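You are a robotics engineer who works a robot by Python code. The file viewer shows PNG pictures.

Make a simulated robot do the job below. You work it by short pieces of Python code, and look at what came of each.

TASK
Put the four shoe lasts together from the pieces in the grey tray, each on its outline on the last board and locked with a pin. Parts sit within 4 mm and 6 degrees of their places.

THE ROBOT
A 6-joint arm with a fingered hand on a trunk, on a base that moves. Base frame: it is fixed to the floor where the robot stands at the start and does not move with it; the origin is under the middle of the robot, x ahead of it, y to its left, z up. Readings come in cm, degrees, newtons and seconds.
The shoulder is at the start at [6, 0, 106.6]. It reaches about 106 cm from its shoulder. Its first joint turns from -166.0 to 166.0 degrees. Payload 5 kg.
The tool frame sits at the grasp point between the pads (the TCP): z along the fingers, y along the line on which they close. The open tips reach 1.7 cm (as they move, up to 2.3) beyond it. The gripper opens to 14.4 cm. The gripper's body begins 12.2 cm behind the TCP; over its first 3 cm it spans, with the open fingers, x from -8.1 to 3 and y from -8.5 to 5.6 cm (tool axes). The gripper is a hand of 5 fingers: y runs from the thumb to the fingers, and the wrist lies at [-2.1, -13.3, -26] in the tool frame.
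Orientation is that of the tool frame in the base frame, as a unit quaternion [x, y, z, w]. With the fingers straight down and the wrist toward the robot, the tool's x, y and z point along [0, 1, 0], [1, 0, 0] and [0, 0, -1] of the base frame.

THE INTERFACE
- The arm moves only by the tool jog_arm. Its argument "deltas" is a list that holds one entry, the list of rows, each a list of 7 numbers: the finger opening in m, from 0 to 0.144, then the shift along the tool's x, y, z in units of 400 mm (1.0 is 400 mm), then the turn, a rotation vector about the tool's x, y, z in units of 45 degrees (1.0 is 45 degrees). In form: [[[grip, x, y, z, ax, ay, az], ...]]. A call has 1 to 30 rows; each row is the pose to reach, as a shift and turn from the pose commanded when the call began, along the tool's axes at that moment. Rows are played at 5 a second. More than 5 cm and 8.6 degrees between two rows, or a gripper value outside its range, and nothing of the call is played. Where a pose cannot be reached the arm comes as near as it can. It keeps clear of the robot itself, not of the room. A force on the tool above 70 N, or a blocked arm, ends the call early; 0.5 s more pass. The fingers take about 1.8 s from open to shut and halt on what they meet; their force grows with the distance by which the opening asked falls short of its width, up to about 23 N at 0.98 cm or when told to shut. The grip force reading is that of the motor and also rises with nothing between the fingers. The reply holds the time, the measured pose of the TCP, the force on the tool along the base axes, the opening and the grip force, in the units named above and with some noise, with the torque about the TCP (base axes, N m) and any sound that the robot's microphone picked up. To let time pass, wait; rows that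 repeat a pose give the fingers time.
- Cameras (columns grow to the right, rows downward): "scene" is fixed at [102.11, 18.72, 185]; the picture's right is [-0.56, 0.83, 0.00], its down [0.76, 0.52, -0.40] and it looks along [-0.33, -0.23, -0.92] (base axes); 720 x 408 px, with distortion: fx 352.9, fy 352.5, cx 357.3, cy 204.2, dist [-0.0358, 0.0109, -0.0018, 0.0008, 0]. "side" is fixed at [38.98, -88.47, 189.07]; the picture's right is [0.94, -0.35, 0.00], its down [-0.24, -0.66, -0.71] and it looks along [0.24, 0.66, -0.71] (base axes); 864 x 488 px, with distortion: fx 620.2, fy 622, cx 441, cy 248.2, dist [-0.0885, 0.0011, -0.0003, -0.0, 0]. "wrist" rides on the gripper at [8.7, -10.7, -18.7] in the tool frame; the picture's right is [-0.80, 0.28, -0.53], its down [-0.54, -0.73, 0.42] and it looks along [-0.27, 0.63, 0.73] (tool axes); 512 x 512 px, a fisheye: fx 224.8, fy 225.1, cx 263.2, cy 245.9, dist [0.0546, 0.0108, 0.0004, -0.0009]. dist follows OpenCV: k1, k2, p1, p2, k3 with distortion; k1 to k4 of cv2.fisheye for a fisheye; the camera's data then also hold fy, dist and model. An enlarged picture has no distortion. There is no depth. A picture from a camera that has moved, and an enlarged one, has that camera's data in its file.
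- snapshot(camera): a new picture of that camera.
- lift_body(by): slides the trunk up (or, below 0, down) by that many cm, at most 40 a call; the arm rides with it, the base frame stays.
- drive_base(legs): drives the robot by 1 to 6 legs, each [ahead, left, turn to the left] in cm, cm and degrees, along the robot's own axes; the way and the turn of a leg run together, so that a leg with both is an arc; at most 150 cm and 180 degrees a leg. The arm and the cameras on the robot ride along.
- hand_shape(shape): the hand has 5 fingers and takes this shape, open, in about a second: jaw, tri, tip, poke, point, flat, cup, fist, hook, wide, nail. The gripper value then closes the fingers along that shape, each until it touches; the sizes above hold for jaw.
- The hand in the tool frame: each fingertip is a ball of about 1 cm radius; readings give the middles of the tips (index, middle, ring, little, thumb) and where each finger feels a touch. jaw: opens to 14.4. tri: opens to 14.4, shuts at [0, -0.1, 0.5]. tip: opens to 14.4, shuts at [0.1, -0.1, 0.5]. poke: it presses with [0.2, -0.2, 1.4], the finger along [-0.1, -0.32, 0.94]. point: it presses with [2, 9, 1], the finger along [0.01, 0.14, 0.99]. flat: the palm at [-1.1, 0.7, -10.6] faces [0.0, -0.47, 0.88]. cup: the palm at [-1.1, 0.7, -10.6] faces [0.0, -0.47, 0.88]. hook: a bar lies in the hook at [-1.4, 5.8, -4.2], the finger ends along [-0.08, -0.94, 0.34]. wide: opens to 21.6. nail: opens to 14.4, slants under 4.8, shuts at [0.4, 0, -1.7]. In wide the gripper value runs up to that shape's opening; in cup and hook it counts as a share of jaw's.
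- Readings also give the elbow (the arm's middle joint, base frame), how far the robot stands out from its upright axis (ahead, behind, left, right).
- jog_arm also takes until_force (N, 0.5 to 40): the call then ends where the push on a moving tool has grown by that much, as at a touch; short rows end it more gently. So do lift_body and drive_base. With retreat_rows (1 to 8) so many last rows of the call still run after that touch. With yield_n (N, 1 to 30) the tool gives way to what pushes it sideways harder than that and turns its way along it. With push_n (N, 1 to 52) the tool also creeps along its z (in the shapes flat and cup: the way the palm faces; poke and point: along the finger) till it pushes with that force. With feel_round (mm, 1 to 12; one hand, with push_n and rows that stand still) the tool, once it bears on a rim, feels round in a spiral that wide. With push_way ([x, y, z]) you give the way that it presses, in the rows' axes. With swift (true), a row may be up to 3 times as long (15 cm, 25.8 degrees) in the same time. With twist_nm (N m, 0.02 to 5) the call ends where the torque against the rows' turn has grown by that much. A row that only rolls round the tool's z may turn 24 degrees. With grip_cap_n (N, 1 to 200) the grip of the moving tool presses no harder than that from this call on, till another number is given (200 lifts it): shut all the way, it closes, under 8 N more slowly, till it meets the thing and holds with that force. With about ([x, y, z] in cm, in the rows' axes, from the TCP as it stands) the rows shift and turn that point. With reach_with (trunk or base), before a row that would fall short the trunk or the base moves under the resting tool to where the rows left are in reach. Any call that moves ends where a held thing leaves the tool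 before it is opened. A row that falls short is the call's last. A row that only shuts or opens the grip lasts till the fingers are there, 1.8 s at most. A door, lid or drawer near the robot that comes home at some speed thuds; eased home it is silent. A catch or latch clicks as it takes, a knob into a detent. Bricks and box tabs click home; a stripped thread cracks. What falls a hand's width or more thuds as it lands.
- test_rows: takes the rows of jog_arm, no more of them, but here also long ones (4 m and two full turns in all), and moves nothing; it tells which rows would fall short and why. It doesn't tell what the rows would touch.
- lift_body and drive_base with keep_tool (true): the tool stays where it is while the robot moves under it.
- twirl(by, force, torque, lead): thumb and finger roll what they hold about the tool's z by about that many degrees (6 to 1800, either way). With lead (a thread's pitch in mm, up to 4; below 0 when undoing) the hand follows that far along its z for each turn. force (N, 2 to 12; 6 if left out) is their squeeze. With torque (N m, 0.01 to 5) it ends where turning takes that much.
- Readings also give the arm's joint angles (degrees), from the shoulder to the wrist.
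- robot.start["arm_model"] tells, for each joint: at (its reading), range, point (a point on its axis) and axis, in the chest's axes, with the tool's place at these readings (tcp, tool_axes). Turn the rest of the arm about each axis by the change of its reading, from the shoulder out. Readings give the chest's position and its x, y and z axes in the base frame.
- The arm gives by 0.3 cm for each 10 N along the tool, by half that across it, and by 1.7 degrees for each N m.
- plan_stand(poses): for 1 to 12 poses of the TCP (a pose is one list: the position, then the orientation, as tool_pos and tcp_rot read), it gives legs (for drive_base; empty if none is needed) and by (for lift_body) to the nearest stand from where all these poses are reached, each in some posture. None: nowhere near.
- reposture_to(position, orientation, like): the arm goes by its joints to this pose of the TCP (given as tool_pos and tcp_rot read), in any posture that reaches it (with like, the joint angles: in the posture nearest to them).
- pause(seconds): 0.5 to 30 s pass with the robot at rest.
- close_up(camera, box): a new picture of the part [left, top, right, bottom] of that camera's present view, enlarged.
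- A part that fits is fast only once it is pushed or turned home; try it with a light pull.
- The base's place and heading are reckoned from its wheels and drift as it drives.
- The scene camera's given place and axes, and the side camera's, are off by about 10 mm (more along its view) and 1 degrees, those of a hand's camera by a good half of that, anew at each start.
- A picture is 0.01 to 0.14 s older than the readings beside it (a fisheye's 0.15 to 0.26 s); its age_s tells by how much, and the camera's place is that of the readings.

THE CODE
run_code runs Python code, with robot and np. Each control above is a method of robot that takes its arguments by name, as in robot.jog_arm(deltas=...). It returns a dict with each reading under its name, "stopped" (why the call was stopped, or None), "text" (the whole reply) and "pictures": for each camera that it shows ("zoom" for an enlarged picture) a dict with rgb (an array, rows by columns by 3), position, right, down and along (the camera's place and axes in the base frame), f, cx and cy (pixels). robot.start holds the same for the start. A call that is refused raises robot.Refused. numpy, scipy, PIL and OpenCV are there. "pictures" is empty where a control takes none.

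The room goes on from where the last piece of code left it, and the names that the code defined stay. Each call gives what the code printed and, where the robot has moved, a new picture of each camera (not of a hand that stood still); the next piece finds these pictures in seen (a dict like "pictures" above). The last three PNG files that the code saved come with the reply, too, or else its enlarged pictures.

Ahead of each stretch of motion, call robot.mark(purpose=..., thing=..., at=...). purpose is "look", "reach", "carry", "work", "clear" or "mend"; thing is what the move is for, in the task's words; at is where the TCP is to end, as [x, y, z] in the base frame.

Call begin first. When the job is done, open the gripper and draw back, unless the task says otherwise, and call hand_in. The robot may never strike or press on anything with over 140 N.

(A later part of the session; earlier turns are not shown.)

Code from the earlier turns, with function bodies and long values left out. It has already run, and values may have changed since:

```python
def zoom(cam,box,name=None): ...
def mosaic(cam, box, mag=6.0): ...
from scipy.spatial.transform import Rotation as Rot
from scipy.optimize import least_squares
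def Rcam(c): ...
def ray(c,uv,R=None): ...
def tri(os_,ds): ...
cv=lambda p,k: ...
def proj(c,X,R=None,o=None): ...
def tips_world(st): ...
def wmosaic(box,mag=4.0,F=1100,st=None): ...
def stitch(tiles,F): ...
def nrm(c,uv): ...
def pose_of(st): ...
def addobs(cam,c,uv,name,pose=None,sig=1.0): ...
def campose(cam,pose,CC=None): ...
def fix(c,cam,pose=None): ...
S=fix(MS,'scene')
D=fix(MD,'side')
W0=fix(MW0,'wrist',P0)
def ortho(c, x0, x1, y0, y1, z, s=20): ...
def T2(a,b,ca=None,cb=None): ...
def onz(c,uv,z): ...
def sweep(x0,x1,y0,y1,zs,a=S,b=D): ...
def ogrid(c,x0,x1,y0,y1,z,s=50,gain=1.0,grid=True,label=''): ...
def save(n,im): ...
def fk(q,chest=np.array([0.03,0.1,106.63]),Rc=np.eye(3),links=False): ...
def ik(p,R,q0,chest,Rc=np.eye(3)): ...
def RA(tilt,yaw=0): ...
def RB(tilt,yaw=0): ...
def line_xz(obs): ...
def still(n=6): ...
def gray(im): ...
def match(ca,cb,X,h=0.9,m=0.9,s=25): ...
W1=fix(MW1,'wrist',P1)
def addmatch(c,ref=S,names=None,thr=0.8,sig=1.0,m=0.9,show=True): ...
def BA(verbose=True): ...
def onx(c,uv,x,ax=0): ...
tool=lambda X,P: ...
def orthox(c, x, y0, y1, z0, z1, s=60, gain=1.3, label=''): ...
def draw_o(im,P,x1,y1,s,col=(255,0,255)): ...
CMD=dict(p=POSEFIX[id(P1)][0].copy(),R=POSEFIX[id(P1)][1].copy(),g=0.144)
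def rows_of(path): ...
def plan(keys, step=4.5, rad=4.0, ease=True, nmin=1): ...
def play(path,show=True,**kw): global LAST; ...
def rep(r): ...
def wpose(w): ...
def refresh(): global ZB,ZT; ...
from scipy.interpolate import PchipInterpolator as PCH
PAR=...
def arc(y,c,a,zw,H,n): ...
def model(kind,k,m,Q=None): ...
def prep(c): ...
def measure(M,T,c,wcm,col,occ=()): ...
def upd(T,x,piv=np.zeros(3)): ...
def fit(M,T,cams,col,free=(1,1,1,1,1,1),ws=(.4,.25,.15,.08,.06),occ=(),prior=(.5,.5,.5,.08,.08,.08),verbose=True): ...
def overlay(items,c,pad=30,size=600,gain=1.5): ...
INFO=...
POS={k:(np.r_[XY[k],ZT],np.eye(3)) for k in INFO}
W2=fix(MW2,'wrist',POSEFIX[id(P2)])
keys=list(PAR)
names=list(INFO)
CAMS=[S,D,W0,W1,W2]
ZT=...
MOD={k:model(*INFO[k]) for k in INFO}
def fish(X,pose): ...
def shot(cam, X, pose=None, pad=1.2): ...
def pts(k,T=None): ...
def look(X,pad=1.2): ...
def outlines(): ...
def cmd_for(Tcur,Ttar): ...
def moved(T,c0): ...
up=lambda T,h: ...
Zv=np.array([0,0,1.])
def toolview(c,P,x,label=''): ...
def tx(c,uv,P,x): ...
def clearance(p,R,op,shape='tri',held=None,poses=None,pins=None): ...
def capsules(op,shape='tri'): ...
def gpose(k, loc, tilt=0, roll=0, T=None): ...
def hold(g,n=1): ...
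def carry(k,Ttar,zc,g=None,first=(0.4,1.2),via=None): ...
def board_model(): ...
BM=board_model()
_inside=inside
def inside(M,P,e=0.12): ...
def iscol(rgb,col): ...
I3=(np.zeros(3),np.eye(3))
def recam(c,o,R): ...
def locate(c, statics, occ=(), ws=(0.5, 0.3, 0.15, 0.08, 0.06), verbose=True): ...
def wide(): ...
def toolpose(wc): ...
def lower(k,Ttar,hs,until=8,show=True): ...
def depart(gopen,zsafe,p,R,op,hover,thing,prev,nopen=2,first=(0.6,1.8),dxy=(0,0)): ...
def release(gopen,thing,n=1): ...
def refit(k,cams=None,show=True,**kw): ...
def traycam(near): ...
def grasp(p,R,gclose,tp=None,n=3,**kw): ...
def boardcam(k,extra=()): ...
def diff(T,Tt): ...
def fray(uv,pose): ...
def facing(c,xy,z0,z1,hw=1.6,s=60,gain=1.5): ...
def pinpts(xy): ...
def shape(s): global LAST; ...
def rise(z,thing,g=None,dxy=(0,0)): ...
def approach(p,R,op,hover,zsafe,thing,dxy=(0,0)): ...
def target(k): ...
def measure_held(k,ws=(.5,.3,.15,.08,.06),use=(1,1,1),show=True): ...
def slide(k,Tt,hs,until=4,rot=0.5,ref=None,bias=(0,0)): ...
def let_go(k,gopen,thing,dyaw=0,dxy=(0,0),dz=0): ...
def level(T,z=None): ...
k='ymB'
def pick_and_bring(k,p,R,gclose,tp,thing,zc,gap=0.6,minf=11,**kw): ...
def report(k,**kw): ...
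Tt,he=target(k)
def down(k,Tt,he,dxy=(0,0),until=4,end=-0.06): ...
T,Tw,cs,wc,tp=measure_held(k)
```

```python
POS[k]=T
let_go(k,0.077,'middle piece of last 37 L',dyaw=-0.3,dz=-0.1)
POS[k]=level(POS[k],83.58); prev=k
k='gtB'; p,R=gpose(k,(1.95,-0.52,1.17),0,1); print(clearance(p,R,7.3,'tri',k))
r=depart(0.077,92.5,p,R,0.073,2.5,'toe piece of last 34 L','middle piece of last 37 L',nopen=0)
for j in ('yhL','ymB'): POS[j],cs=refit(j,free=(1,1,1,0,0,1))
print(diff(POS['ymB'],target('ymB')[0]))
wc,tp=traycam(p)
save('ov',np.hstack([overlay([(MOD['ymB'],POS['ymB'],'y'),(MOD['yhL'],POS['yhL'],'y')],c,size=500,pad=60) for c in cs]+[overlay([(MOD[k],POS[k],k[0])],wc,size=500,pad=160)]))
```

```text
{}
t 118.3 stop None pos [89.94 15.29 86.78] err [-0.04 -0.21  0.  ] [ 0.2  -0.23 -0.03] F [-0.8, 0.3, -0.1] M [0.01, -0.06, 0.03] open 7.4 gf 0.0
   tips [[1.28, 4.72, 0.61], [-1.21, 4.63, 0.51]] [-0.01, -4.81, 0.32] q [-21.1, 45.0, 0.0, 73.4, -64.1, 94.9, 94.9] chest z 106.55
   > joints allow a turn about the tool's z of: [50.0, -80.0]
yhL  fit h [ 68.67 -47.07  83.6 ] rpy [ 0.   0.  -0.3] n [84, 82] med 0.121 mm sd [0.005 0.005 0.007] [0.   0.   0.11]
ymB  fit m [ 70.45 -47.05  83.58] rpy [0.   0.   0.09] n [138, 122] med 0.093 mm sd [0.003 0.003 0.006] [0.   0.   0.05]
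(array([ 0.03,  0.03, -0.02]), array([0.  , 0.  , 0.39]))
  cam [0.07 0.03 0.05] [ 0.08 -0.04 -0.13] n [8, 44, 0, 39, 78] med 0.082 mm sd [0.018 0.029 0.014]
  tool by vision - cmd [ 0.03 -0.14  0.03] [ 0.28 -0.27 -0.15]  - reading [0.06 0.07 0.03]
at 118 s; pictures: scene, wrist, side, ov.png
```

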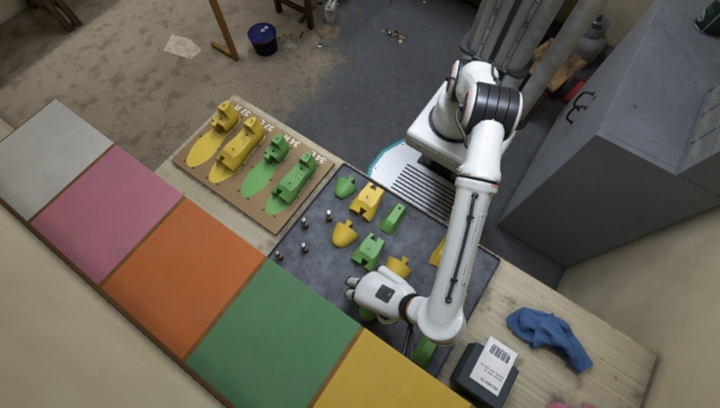

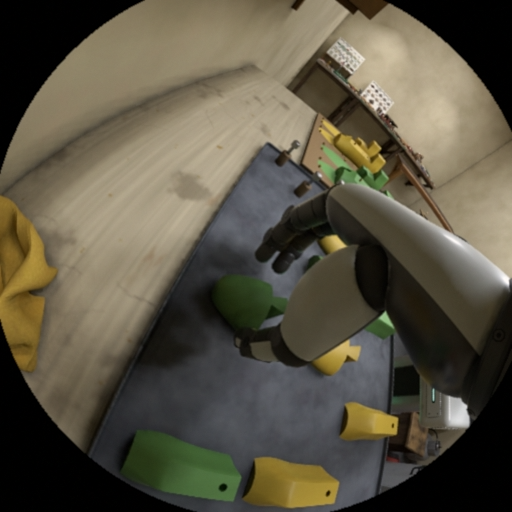

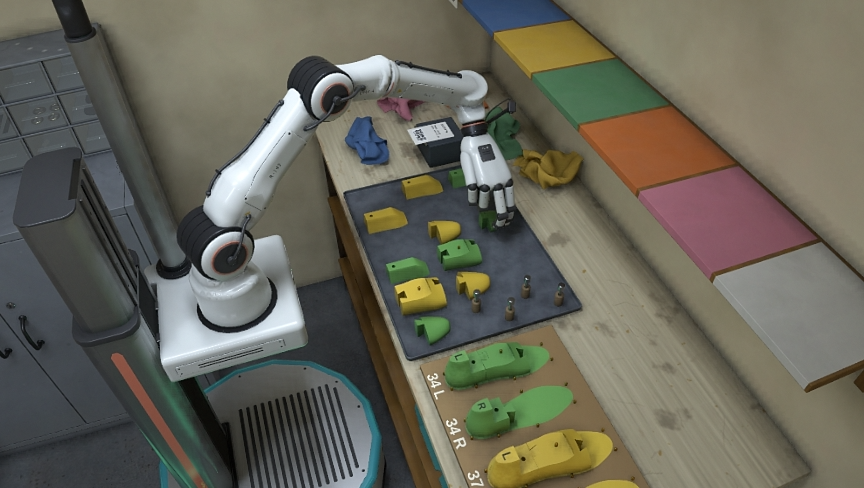

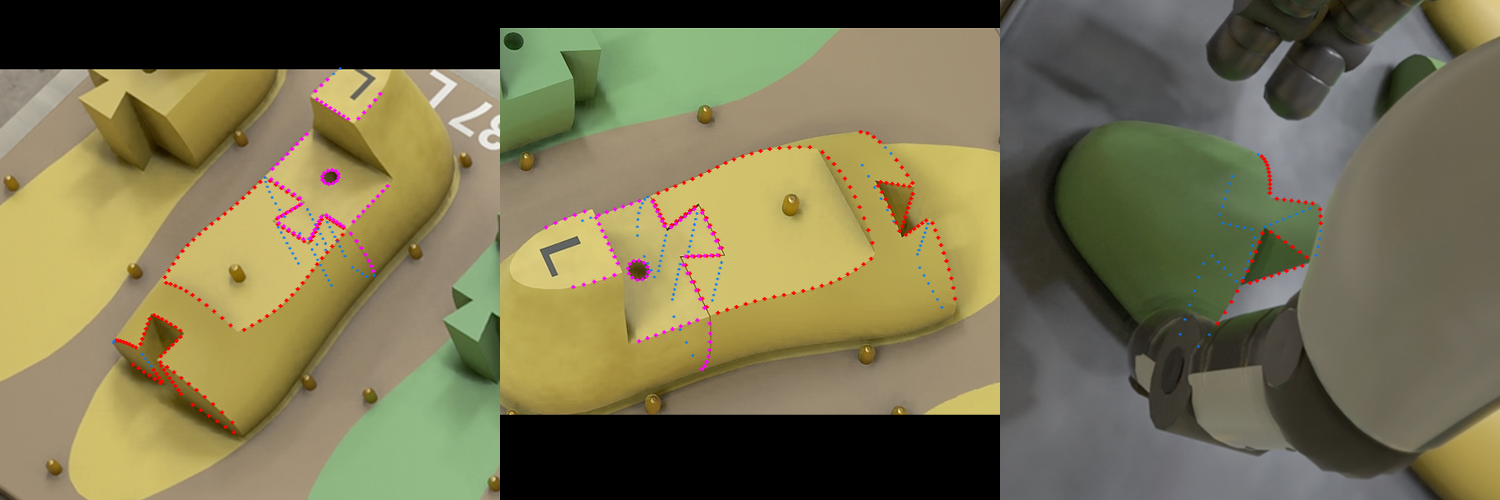

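```python
TP=dict(Lt=6.5,a1=3.7,a2=3.25,a3=2.6,a4=1.85,a5=1.0,c1=-0.58,c2=-0.66,H1=3.25,H2=2.85,H3=2.45,H4=2.0,zw1=0.9,n1=1.9,d0=0.2,d1=0.3)
def toe_surf(u,ang,k,m,Q=None):
    # u: 0 at the rear face, 1 at the tip; ang: 0 left .. pi right over the top; below 0 or over pi: down to the sole
    Q=Q or TP; s=1-u; x=Q['Lt']*(1-s**2)
    a=PCH([0,.13,.28,.45,.63,.82,1],[PAR['ta'],Q['a1'],Q['a2'],Q['a3'],Q['a4'],Q['a5'],0])(u)
    c=PCH([0,3,6.8],[PAR['fc'],Q['c1'],Q['c2']])(x); H=PCH([0,.15,.4,.7,1],[PAR['tH'],Q['H1'],Q['H2'],Q['H3'],Q['H4']])(u)
    zw=PAR['fzw']+(Q['zw1']-PAR['fzw'])*x/6.5; n=PAR['tn_']+(Q['n1']-PAR['tn_'])*x/6.5
    A=np.clip(ang,0,np.pi); y=a*np.sign(np.cos(A))*np.abs(np.cos(A))**(2/n); z=zw+(H-zw)*np.sin(A)**(2/n)
    low=np.where(ang<0,-ang,np.where(ang>np.pi,ang-np.pi,0))/0.3
    z=z-low*zw; y=y*(1-low**2*Q['d0']/PAR['ta']); x=x-low**2*Q['d1']*(x/6.5)**2
    return np.stack([x,(c+y)*m,z],-1)*k
UU,AA=np.meshgrid(np.linspace(.015,.985,40),np.linspace(-.3,np.pi+.3,90),indexing='ij')
def sil_uv(k,m,o):
    P=toe_surf(UU,AA,k,m); N=np.cross(np.gradient(P,axis=1),np.gradient(P,axis=0)); N/=np.linalg.norm(N,axis=2)[...,None]
    if N[5,45,2]<0: N=-N
    V=o-P; V/=np.linalg.norm(V,axis=2)[...,None]; f=(N*V).sum(2); out=[]
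    for ax in (0,1):
        a=(slice(None,-1),slice(None)) if ax==0 else (slice(None),slice(None,-1)); b=(slice(1,None),slice(None)) if ax==0 else (slice(None),slice(1,None))
        cr=f[a]*f[b]<0; t=(f[a]/(f[a]-f[b]+1e-12))[cr]; mixv=lambda A:(A[a][cr].T*(1-t)+A[b][cr].T*t).T
        out.append(np.c_[mixv(UU),mixv(AA),np.cross(mixv(N),mixv(V)),mixv(P)])
    for j in (0,-1):
        v=f[:,j]>0.03; out.append(np.c_[UU[v,j],AA[v,j],np.gradient(P[:,j],axis=0)[v],P[v,j]])
    o_=np.vstack(out); keep=[]
    for i in range(len(o_)):
        if not keep or np.linalg.norm(o_[keep,5:]-o_[i,5:],axis=1).min()>0.28: keep.append(i)
    return o_[keep]
def view_model(M,T,c):
    if M['kind']!='t' or 'sil' in M: return M
    o=T[1].T@(c['position']-T[0]); s=sil_uv(M['k'],M['m'],o); P=s[:,5:]; V=o-P; V/=np.linalg.norm(V,axis=1)[:,None]
    return dict(M,P=np.vstack([M['P'],P]),T=np.vstack([M['T'],s[:,2:5]/np.linalg.norm(s[:,2:5],axis=1)[:,None]]),N1=np.vstack([M['N1'],V]),N2=np.vstack([M['N2'],-V]),name=np.r_[M['name'],['sil']*len(P)],sil=s[:,:2],n0=len(M['P']))
def inside(M,P,e=0.12):
    if M['kind']=='b': return np.zeros(P.shape[:-1],bool)
    r=_inside(M,P,e)
    if 'sil' in M and P.ndim==3 and len(P)==len(M['P']): r[M['n0']:]=False
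    return r
POS0={k:POS[k] for k in ('gtA','gtB','ytA','ytB')}; tk=list(TP); TP0=dict(TP)
for it,wcm in enumerate((.35,.25,.15,.1,.07)):
    dat=[]
    for j in POS0:
        for c in CAMS:
            Mc=view_model(MOD[j],POS0[j],c); ii,uv,nv,w=measure(Mc,POS0[j],c,wcm,j[0]); s=ii>=Mc['n0']
            if s.any(): dat.append((j,c,Mc['sil'][ii[s]-Mc['n0']],uv[s],nv[s],w[s]))
    def res(x):
        Q=dict(zip(tk,x)); r=[]
        for j,c,ua,uv,nv,w in dat:
            Pw=POS0[j][0]+toe_surf(ua[:,0],ua[:,1],*INFO[j][1:],Q)@POS0[j][1].T; sc=c['f']/((Pw-c['position'])@c['along'])
            r.append(((proj(c,Pw)-uv)*nv).sum(1)/sc*np.sqrt(w)/0.02)
        return np.concatenate(r+[[(Q[n]-TP0[n])/0.3 for n in tk]])
    s=least_squares(res,[TP[n] for n in tk],loss='cauchy',f_scale=max(1,wcm/.08),max_nfev=15); TP.update(zip(tk,s.x)); print(len(s.fun),np.median(np.abs(s.fun))*.2)
print({n:round(float(v),2) for n,v in TP.items()})
def fit(M,T,cams,col,free=(1,1,1,1,1,1),ws=(.4,.25,.15,.08,.06),occ=(),prior=(.5,.5,.5,.08,.08,.08),verbose=True):
    fr=np.where(free)[0]; piv=M['P'].mean(0); x=np.zeros(6); T00=T
    for wcm in ws:
        T=upd(T00,x,piv); Ms=[view_model(M,T,c) for c in cams]; ms=[measure(Mc,T,c,wcm,col,occ) for Mc,c in zip(Ms,cams)]
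        def res(y):
            xx=np.zeros(6); xx[fr]=y; t,R=upd(T00,xx,piv); r=[]
            for c,Mc,(ii,uv,nv,w) in zip(cams,Ms,ms):
                if len(ii)==0: continue
                Pw=t+Mc['P'][ii]@R.T; sc=c['f']/((Pw-c['position'])@c['along'])
                r.append(((proj(c,Pw)-uv)*nv).sum(1)/sc*np.sqrt(w*np.where(Mc['name'][ii]=='sil',.5,1))/0.025)
            return np.concatenate(r+[y/np.array(prior)[fr]])
        s=least_squares(res,x[fr],loss='cauchy',f_scale=max(1,wcm/0.1)); x[fr]=s.x
    T=upd(T00,x,piv); r=res(s.x); sd=np.zeros(6); sd[fr]=np.sqrt(np.diag(np.linalg.inv(s.jac.T@s.jac)))
    if verbose: print('  fit',M['kind'],T[0].round(2),'rpy',Rot.from_matrix(T[1]).as_euler('xyz',degrees=True).round(2),'n',[len(m_[0]) for m_ in ms],'med',round(np.median(np.abs(r))*0.25,3),'mm sd',sd[:3].round(3),np.degrees(sd[3:]).round(2))
    return T
_overlay=overlay
def overlay(items,c,**kw): return _overlay([(view_model(M,T,c),T,col) for M,T,col in items],c,**kw)
Tw,_=refit('gtB',[wc]); print(POS['gtB'][0])
save('ov',np.hstack([overlay([(MOD['ytB'],POS['ytB'],'y')],c,size=400,pad=20) for c in (S,D,W2)]+[overlay([(MOD['gtB'],Tw,'g')],wc,size=400,pad=20)]))
```

```text
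code57:9: RuntimeWarning: divide by zero encountered in power
  A=np.clip(ang,0,np.pi); y=a*np.sign(np.cos(A))*np.abs(np.cos(A))**(2/n); z=zw+(H-zw)*np.sin(A)**(2/n)
code57:9: RuntimeWarning: overflow encountered in power
  A=np.clip(ang,0,np.pi); y=a*np.sign(np.cos(A))*np.abs(np.cos(A))**(2/n); z=zw+(H-zw)*np.sin(A)**(2/n)
code57:47: RuntimeWarning: invalid value encountered in matmul
  Pw=POS0[j][0]+toe_surf(ua[:,0],ua[:,1],*INFO[j][1:],Q)@POS0[j][1].T; sc=c['f']/((Pw-c['position'])@c['along'])
659 0.25972580869185846
703 0.22816008128171725
676 0.1962448062895586
644 0.1751512353572966
641 0.16270143413157753
{'Lt': 6.22, 'a1': 3.67, 'a2': 3.18, 'a3': 2.62, 'a4': 2.0, 'a5': 1.23, 'c1': -0.54, 'c2': -0.6, 'H1': 3.09, 'H2': 2.66, 'H3': 2.24, 'H4': 1.5, 'zw1': 0.78, 'n1': 1.65, 'd0': 0.24, 'd1': -0.06}
gtB  fit t [88.21 15.97 82.66] rpy [-0.01 -0.49 -0.04] n [82] med 0.053 mm sd [0.017 0.019 0.034] [0.27 0.32 0.22]
[88.18401405 15.97080094 82.65999353]
at 118 s; pictures: ov.png
```

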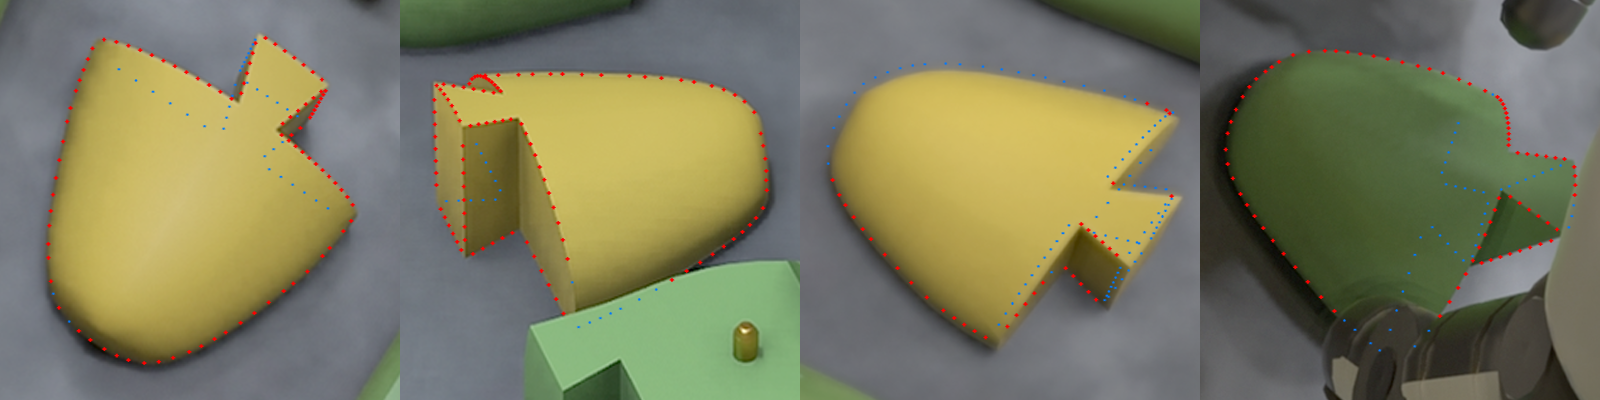

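```python
ini={'ghL': ([78.9, 24.73], -0.09), 'ghR': ([91.58, -2.6], -0.29), 'yhL': ([66.3, 15.67], -0.37), 'yhR': ([91.86, 24.7], -0.1), 'gmB': ([60.22, 34.17], -0.25), 'gmA': ([72.89, 6.26], -0.08), 'ymB': ([85.25, 6.83], -0.07), 'ymA': ([59.69, -2.81], -0.23), 'gtB': ([88.18, 15.97], -0.09), 'gtA': ([62.58, -11.97], -0.08), 'ytA': ([75.11, -2.13], -0.14), 'ytB': ([75.16, 15.22], -0.17), 'gcA': ([61.47, 6.65], -0.2), 'gcB': ([87.09, 33.73], -0.14), 'ycB': ([74.03, 33.91], -0.22), 'ycA': ([61.23, 24.72], -0.26)}
POSI={j:(np.r_[v[0],ZT],Rot.from_euler('z',v[1],degrees=True).as_matrix()) for j,v in ini.items()}
def reloc():
    return [locate(c,[(BM,I3,'b')]+[(MOD[j],POSI[j],j[0]) for j in POSI],ws=(.3,.15,.08)) for c in (W0,W1,W2)]
W0,W1,W2=reloc(); CAMS=[S,D,W0,W1,W2]; PAR0=dict(PAR)
for it,wcm in enumerate((.1,.07)):
    ms={j:[measure(MOD[j],POSI[j],c,wcm,j[0],[(MOD[i],POSI[i]) for i in POSI if i!=j and np.linalg.norm(POSI[i][0]-POSI[j][0])<16]) for c in CAMS] for j in names}
    def res(x):
        Q=dict(zip(keys,x[:len(keys)])); zt=x[len(keys)]; ps=x[len(keys)+1:].reshape(-1,3); r=[]
        for j,q in zip(names,ps):
            M=model(*INFO[j],Q); Rr=Rot.from_rotvec([0,0,q[2]]).as_matrix(); t=np.r_[q[:2],zt]
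            for c,(ii,uv,nv,w) in zip(CAMS,ms[j]):
                if len(ii)==0: continue
                Pw=t+M['P'][ii]@Rr.T; sc=c['f']/((Pw-c['position'])@c['along'])
                r.append(((proj(c,Pw)-uv)*nv).sum(1)/sc*np.sqrt(w)/0.02)
        r.append([(Q[n]-PAR0[n])/0.1 for n in keys]); return np.concatenate(r)
    x0=np.r_[[PAR[n] for n in keys],ZT,np.ravel([[*POSI[j][0][:2],Rot.from_matrix(POSI[j][1]).as_rotvec()[2]] for j in names])]
    s=least_squares(res,x0,loss='cauchy',max_nfev=8)
    PAR.update(zip(keys,s.x[:len(keys)])); ZT=s.x[len(keys)]
    for j,q in zip(names,s.x[len(keys)+1:].reshape(-1,3)): POSI[j]=(np.r_[q[:2],ZT],Rot.from_rotvec([0,0,q[2]]).as_matrix())
    MOD={j:model(*INFO[j]) for j in INFO}; print('med mm',np.median(np.abs(res(s.x)))*0.2)
print(ZT,{n:round(float(v-PAR0[n]),3) for n,v in PAR.items() if abs(v-PAR0[n])>.01})
for j in POS:
    if POS[j][0][1]>-20: POS[j]=POSI[j]
POS0={j:POSI[j] for j in POS0}
for it,wcm in enumerate((.2,.12,.08,.07)):
    dat=[]
    for j in POS0:
        for c in CAMS:
            Mc=view_model(MOD[j],POS0[j],c); ii,uv,nv,w=measure(Mc,POS0[j],c,wcm,j[0],[(MOD[i],POSI[i]) for i in POSI if i!=j and np.linalg.norm(POSI[i][0]-POSI[j][0])<16]); s=ii>=Mc['n0']
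            if s.any(): dat.append((j,c,Mc['sil'][ii[s]-Mc['n0']],uv[s],nv[s],w[s]))
    def res(x):
        Q=dict(zip(tk,x)); r=[]
        for j,c,ua,uv,nv,w in dat:
            Pw=POS0[j][0]+toe_surf(ua[:,0],ua[:,1],*INFO[j][1:],Q)@POS0[j][1].T; sc=c['f']/((Pw-c['position'])@c['along'])
            r.append(((proj(c,Pw)-uv)*nv).sum(1)/sc*np.sqrt(w)/0.02)
        return np.concatenate(r+[[(Q[n]-TP0[n])/0.3 for n in tk]])
    s=least_squares(res,[TP[n] for n in tk],loss='cauchy',x_scale=0.05,bounds=([TP0[n]-.7 for n in tk],[TP0[n]+.7 for n in tk]),max_nfev=15); TP.update(zip(tk,s.x)); print(len(s.fun),np.median(np.abs(s.fun))*.2)
print({n:round(float(v),2) for n,v in TP.items()})
wc,tp=traycam(p); Tw,_=refit('gtB',[wc]); print(POS['gtB'][0])
save('ov',np.hstack([overlay([(MOD['ytB'],POS['ytB'],'y')],c,size=400,pad=20) for c in (S,D,W2)]+[overlay([(MOD['gtB'],Tw,'g')],wc,size=400,pad=20)]))
```

```text
cam [0.05 0.03 0.  ] [-0.03  0.05 -0.  ] n [605, 71, 19, 80, 58, 143, 143, 139, 104, 74, 28, 49, 74, 124, 121, 115, 105] med 0.093 mm sd [0.007 0.004 0.006]
  cam [-0.02  0.02 -0.01] [-0.02 -0.03  0.  ] n [955, 79, 78, 76, 72, 132, 148, 142, 58, 69, 53, 10, 72, 109, 123, 118, 108] med 0.089 mm sd [0.007 0.003 0.004]
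  cam [ 0.17 -0.04  0.  ] [-0.04 -0.15 -0.11] n [822, 71, 85, 95, 13, 124, 127, 119, 56, 75, 39, 31, 62, 67, 12, 105, 104] med 0.092 mm sd [0.005 0.002 0.003]
med mm 0.08132306954516728
med mm 0.08099975842751579
82.65906039123307 {'fzw': -0.031, 'fn': 0.012, 'ta': 0.012}
707 0.16355541305560378
696 0.16222627408472434
700 0.16543414883524066
693 0.16218612808471505
{'Lt': 6.29, 'a1': 3.68, 'a2': 3.16, 'a3': 2.6, 'a4': 2.0, 'a5': 1.16, 'c1': -0.54, 'c2': -0.59, 'H1': 3.23, 'H2': 2.8, 'H3': 2.23, 'H4': 1.3, 'zw1': 0.69, 'n1': 1.61, 'd0': 0.22, 'd1': 0.0}
  cam [0.08 0.02 0.04] [ 0.09 -0.01 -0.13] n [8, 45, 0, 39, 78] med 0.091 mm sd [0.018 0.031 0.015]
  tool by vision - cmd [ 0.02 -0.14  0.02] [ 0.29 -0.24 -0.16]  - reading [0.06 0.07 0.02]
gtB  fit t [88.2  15.96 82.65] rpy [ 0.03 -0.43 -0.04] n [81] med 0.07 mm sd [0.017 0.019 0.035] [0.27 0.34 0.22]
[88.18397652 15.97464947 82.65906039]
at 118 s; pictures: ov.png
```

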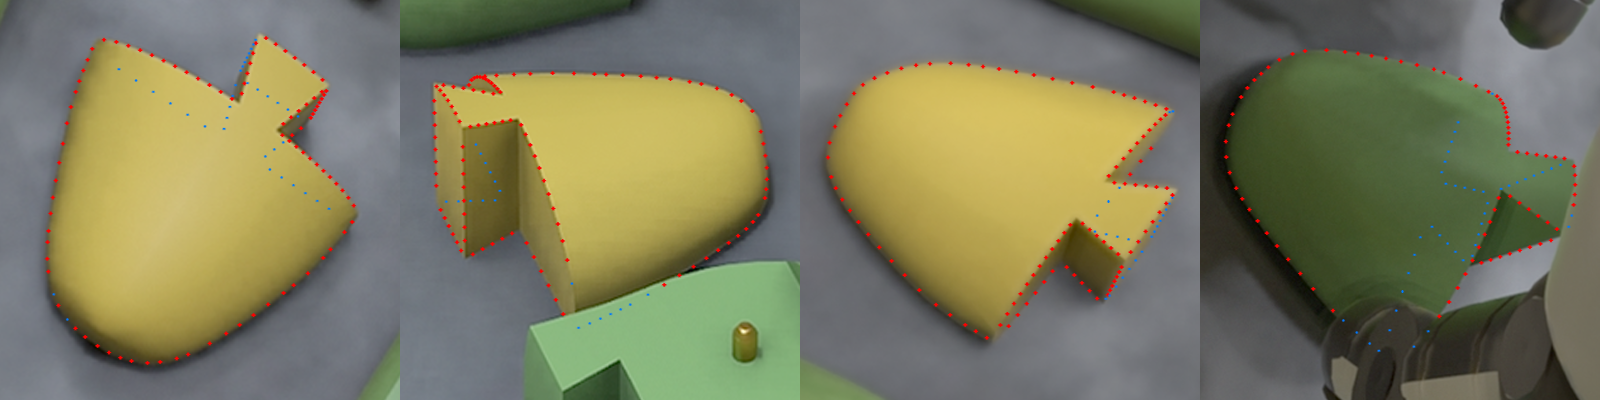

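```python
k='gtB'; p,R=gpose(k,(1.9,-0.52,1.17),0,1)
r=grasp(p,R,0.048,tp)
wc,tp=traycam(p); Tw,_=refit(k,[wc]); POS[k]=Tw; Tf,cs=refit(k)
save('ov',np.hstack([overlay([(MOD[k],T,k[0])],c,size=500,pad=60) for c,T in zip(cs+[wc],(Tf,Tf,Tw))]))
```

```text
t 120.2 stop None pos [90.   15.67 84.34] err [0.07 0.17 0.06] [ 0.2  -0.11  0.16] F [-0.5, -0.5, 1.4] M [-0.01, 0.01, 0.01] open 5.91 gf 4.9
   tips [[1.14, 3.7, 0.46], [-1.1, 4.11, 0.65]] [0.0, -4.0, 0.36] q [-21.2, 47.0, 0.0, 73.7, -63.5, 92.6, 97.3] chest z 106.56
   > mean force: [-0.1, -0.15, 0.56]
   > touch: [-, [-1.37, 3.41, 0.86], -, -, [-0.38, -3.21, 0.82]]
   > joints allow a turn about the tool's z of: [60.0, -80.0]
  cam [-0.01 -0.29  0.08] [ 0.09 -0.21 -0.28] n [5, 24, 0, 42, 58] med 0.102 mm sd [0.018 0.032 0.018]
  tool by vision - cmd [ 0.08 -0.05  0.09] [ 0.28 -0.33 -0.12]  - reading [ 0.01 -0.22  0.03]
gtB  fit t [88.22 15.99 82.65] rpy [-0.06 -0.52 -1.41] n [58] med 0.043 mm sd [0.017 0.023 0.036] [0.42 0.35 0.27]
gtB  fit t [88.21 16.02 82.65] rpy [-0.37  0.04 -1.38] n [24, 42] med 0.045 mm sd [0.01  0.016 0.017] [0.42 0.25 0.21]
at 120 s; pictures: scene, wrist, side, ov.png
```

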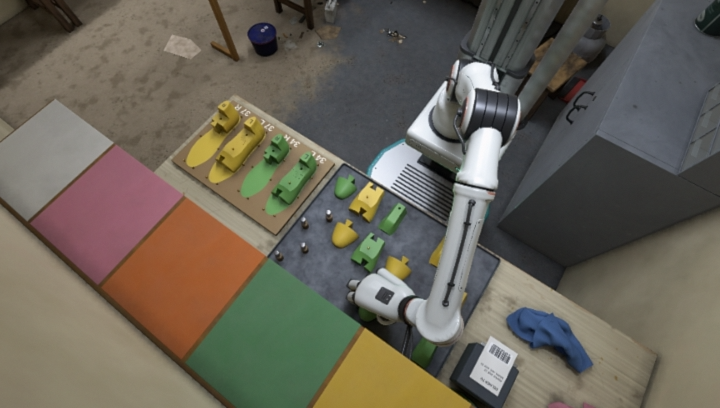

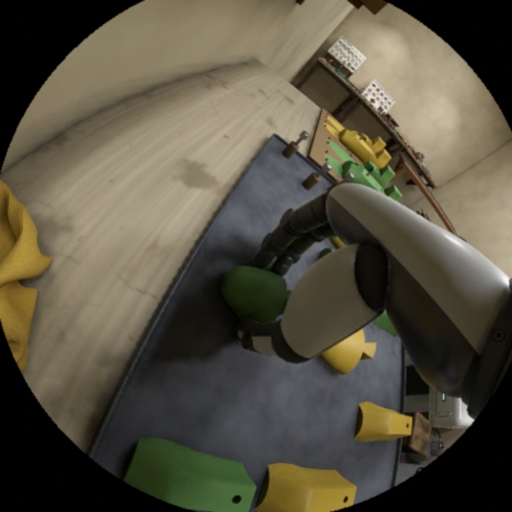

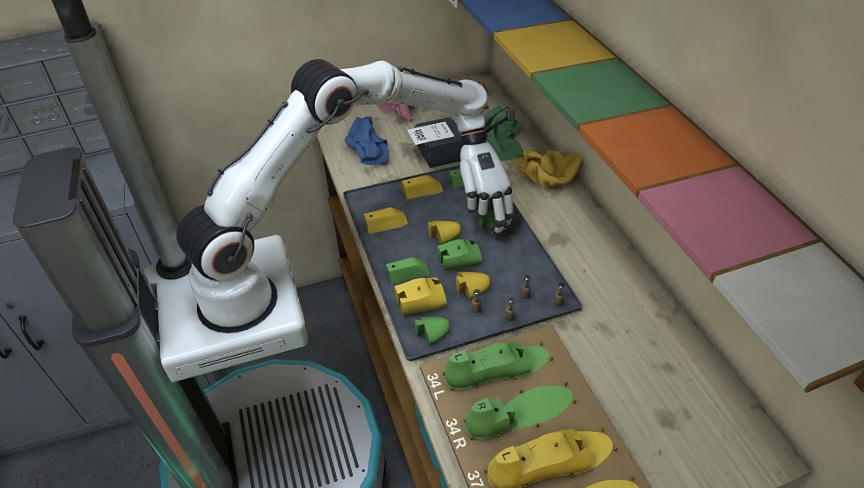

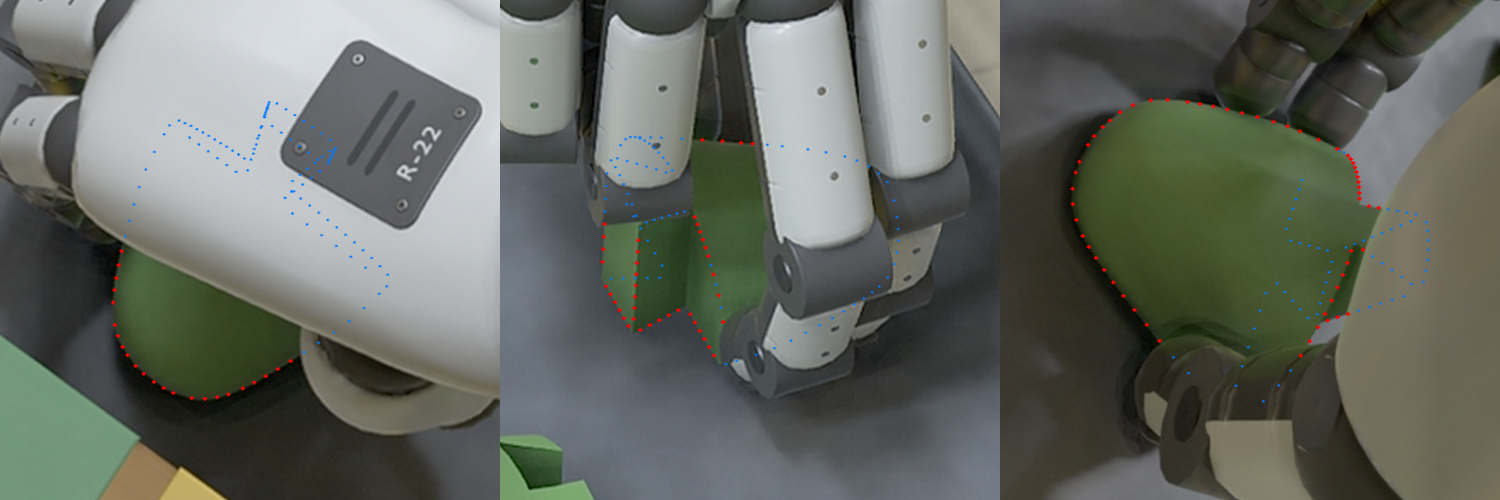

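```python
r=play(hold(0.042,4))
Tw,_=refit(k,[traycam(p)[0]]); POS[k]=Tw
save('ov',np.zeros((8,8,3),np.uint8))
```

```text
t 121.2 stop None pos [90.   15.67 84.34] err [0.07 0.17 0.06] [ 0.31 -0.12  0.16] F [0.1, -0.5, 1.1] M [0.01, 0.02, 0.01] open 5.94 gf 5.2
   tips [[1.14, 3.7, 0.46], [-1.1, 4.11, 0.65]] [0.0, -4.0, 0.36] q [-21.2, 47.0, 0.0, 73.7, -63.4, 92.5, 97.3] chest z 106.56
   > mean force: [-0.07, -0.59, 1.81]
   > touch: [-, [-1.43, 3.31, 0.91], -, -, [-0.26, -3.16, 0.78]]
   > joints allow a turn about the tool's z of: [60.0, -80.0]
  cam [-0.01 -0.27  0.07] [ 0.01 -0.22 -0.28] n [5, 24, 0, 42, 57] med 0.068 mm sd [0.016 0.031 0.016]
  tool by vision - cmd [ 0.08 -0.05  0.09] [ 0.33 -0.34 -0.12]  - reading [ 0.01 -0.22  0.03]
gtB  fit t [88.23 15.99 82.65] rpy [-0.07 -0.57 -1.48] n [59] med 0.046 mm sd [0.017 0.023 0.036] [0.39 0.34 0.27]
at 121 s; pictures: scene, wrist, side, ov.png
```

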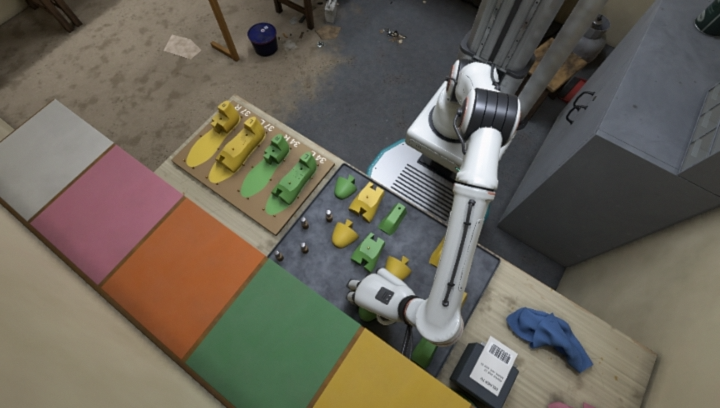

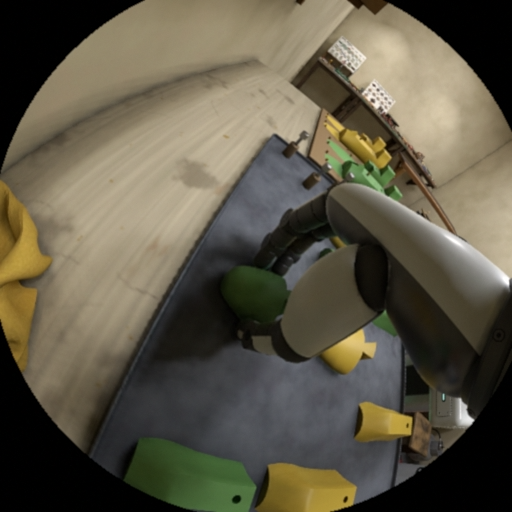

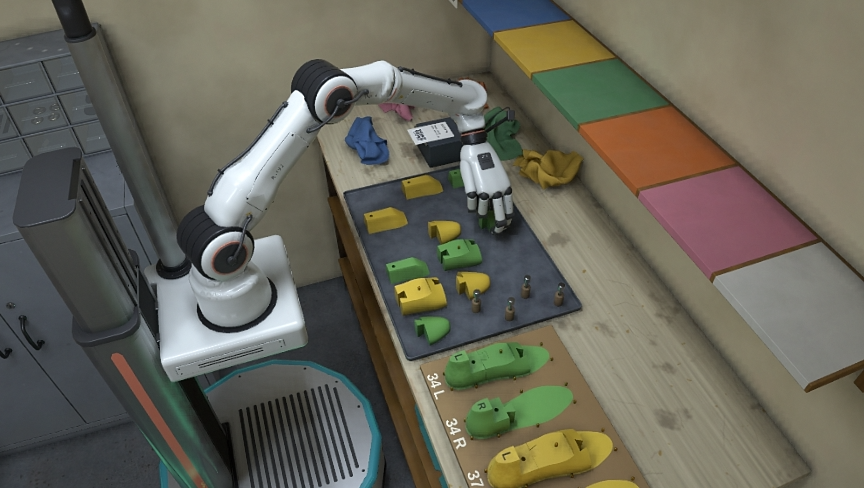

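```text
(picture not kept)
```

```python
robot.mark(purpose='mend',thing='toe piece of last 34 L',at=(CMD['p']-0.3*Zv).tolist())
Rn=Rot.from_euler('x',-1.1,degrees=True).as_matrix()@CMD['R']; pn=CMD['p']+[-0.12,0,-0.33]
r=play(hold(0.066,1)+[(pn,Rn,0.066)]*3)
wc,tp=traycam(p); print('tip heights',(tp[0]+np.array(r['fingertips'])[[0,1,4]]@tp[1].T)[:,2]-ZT)
save('ov',overlay([(MOD[k],POS[k],k[0])],wc,size=500,pad=100))
```

```text
t 123.0 stop None pos [89.95 15.68 84.33] err [0.14 0.18 0.38] [ 0.84 -0.23 -0.06] F [0.4, -0.7, 7.4] M [0.3, -0.06, -0.04] open 6.54 gf 0.0
   tips [[1.16, 3.97, 0.51], [-1.16, 4.24, 0.55]] [0.04, -4.46, 0.33] q [-21.5, 47.2, 0.0, 73.6, -64.1, 92.9, 97.7] chest z 106.56
   > mean force: [0.26, -0.58, 6.45]
   > touch: [-, -, -, -, [0.54, -4.91, 1.66]]
   > joints allow a turn about the tool's z of: [60.0, -90.0]
  cam [-0.07 -0.21  0.05] [-0.09 -0.26 -0.11] n [7, 25, 0, 42, 56] med 0.081 mm sd [0.016 0.031 0.017]
  tool by vision - cmd [ 0.14 -0.05  0.41] [ 0.75 -0.5  -0.17]  - reading [-0.   -0.23  0.03]
tip heights [1.29479307 1.24104229 1.26647353]
at 123 s; pictures: scene, wrist, side, ov.png
```

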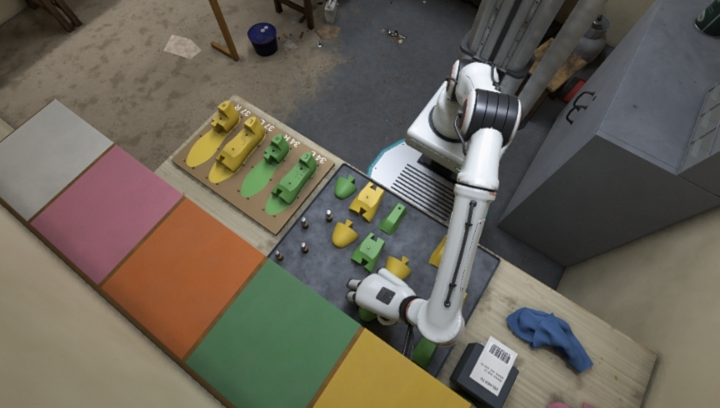

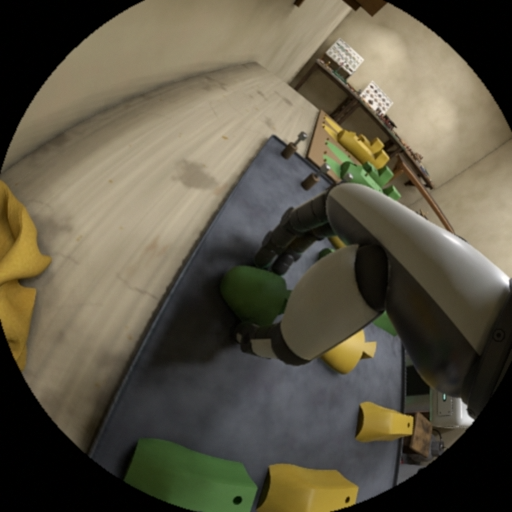

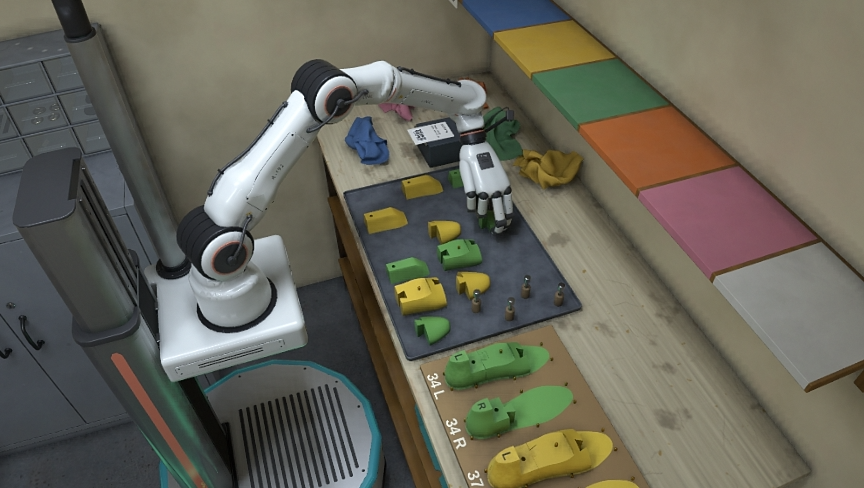

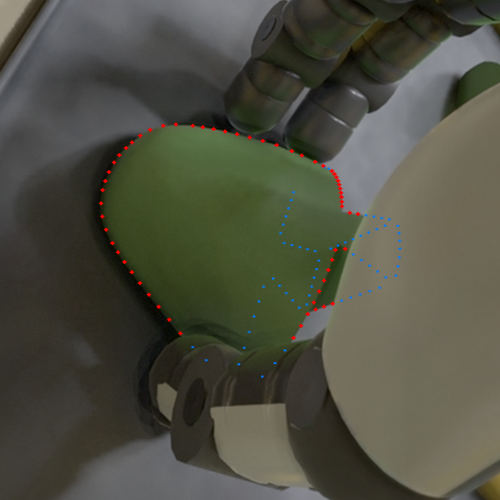

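```python
Rn=Rot.from_euler('x',3.0,degrees=True).as_matrix()@CMD['R']; pn=np.r_[CMD['p'][:2],84.33]
r=play([(pn,Rn,0.066)]*3)
if abs(r['force'][2])<2 and 'touch' not in r['text']:
    r=play(hold(0.046,4))
wc,tp=traycam(p); print('tip heights',(tp[0]+np.array(r['fingertips'])[[0,1,4]]@tp[1].T)[:,2]-ZT)
Tw,_=refit(k,[wc]); POS[k]=Tw
save('ov',overlay([(MOD[k],POS[k],k[0])],wc,size=500,pad=100))
```

```text
t 124.1 stop None pos [89.73 15.66 84.24] err [-0.08  0.16 -0.09] [ 0.36 -0.23  0.04] F [-0.2, -1.0, -0.1] M [0.03, 0.03, 0.03] open 6.62 gf 0.1
   tips [[1.19, 4.18, 0.62], [-1.22, 4.28, 0.51]] [-0.03, -4.43, 0.44] q [-20.6, 45.7, 0.0, 75.2, -61.1, 90.3, 97.7] chest z 106.55
   > mean force: [0.14, 0.29, -0.15]
   > joints allow a turn about the tool's z of: [60.0, -80.0]
t 125.6 stop None pos [89.79 15.58 84.38] err [-0.02  0.08  0.05] [ 0.36 -0.35 -0.07] F [-0.9, 0.0, 0.9] M [0.01, -0.01, -0.01] open 5.37 gf 20.2
   tips [[1.12, 3.36, 0.62], [-1.13, 3.91, 0.61]] [-0.02, -4.01, 0.32] q [-20.6, 45.7, 0.0, 75.1, -61.2, 90.4, 97.6] chest z 106.56
   > mean force: [-0.01, -0.24, 0.74]
   > touch: [[1.09, 2.81, 0.93], [-1.27, 3.27, 0.9], -, -, [-0.23, -3.16, 0.65]]
   > joints allow a turn about the tool's z of: [60.0, -80.0]
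  cam [ 0.01 -0.13  0.13] [ 0.07 -0.16 -0.09] n [8, 17, 2, 41, 59] med 0.091 mm sd [0.024 0.033 0.025]
  tool by vision - cmd [ 0.03 -0.02  0.14] [ 0.43 -0.51 -0.17]  - reading [ 0.05 -0.1   0.09]
tip heights [1.12774491 1.10513919 1.58880059]
gtB  fit t [88.17 16.18 82.66] rpy [ 0.05 -0.5  -2.26] n [60] med 0.043 mm sd [0.017 0.02  0.036] [0.41 0.35 0.25]
at 126 s; pictures: scene, wrist, side, ov.png
```

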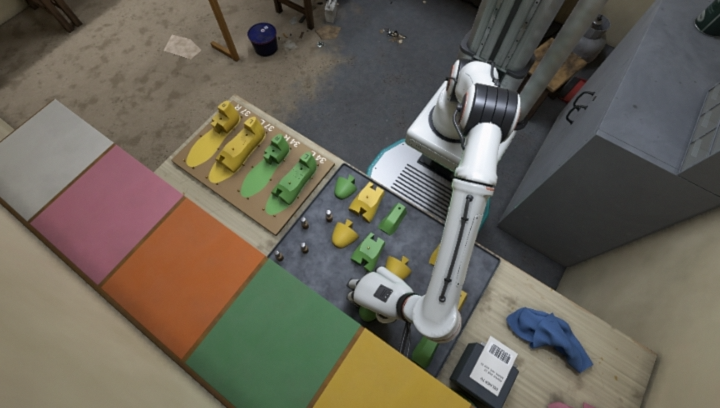

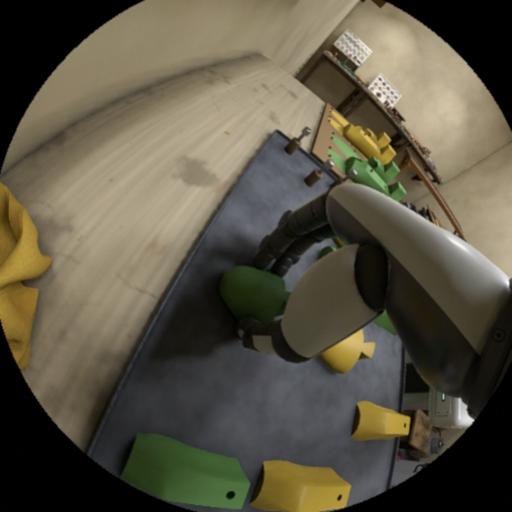

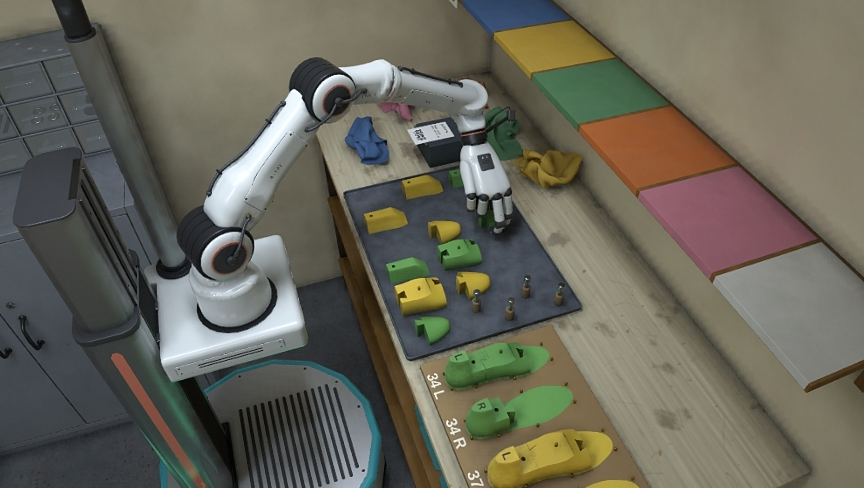

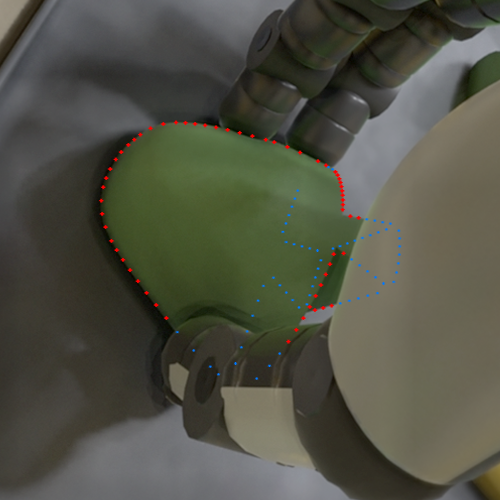

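```python
Tt,he=target(k); robot.mark(purpose='carry',thing='toe piece of last 34 L',at=cmd_for(POS[k],Tt)[0].tolist())
def rel(T,tp): return (tp[1].T@(T[0]-tp[0]),tp[1].T@T[1])
rel0=rel(POS[k],tp); c0=(CMD['p'].copy(),CMD['R'].copy())
r=play([(c0[0]+h*Zv,c0[1],CMD['g']) for h in (0.3,0.9,1.7,2.5)]); POS[k]=moved(POS[k],c0)
w=fix(shot('wrist',pts(k),pose_of(r),pad=3),'wrist',pose_of(r)); Tw,_=refit(k,[w],ws=(.6,.4,.25,.15,.08,.06)); r1=rel(Tw,pose_of(r)); print('moved in hand',diff(r1,rel0)); POS[k]=Tw
save('ov',overlay([(MOD[k],POS[k],k[0])],w,size=500,pad=100))
```

```text
t 126.8 stop None pos [89.74 15.57 86.88] err [-0.07  0.07  0.05] [ 0.36 -0.23  0.04] F [0.0, 0.5, -0.8] M [0.0, 0.0, 0.01] open 5.34 gf 18.4
   tips [[1.38, 3.46, 0.5], [-1.13, 3.91, 0.61]] [-0.02, -4.01, 0.32] q [-20.6, 43.9, 0.0, 74.5, -61.9, 93.1, 95.0] chest z 106.55
   > touch: [[1.11, 2.68, 0.91], [-1.28, 3.29, 0.97], -, -, [-0.24, -3.24, 0.65]]
   > joints allow a turn about the tool's z of: [60.0, -80.0]
gtB  fit t [88.08 16.3  85.08] rpy [ 0.56 -0.02 -2.19] n [58] med 0.047 mm sd [0.017 0.021 0.037] [0.43 0.36 0.27]
moved in hand (array([ 0.02, -0.04, -0.01]), array([ 0.59, -0.18,  0.15]))
at 127 s; pictures: scene, wrist, side, ov.png
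```

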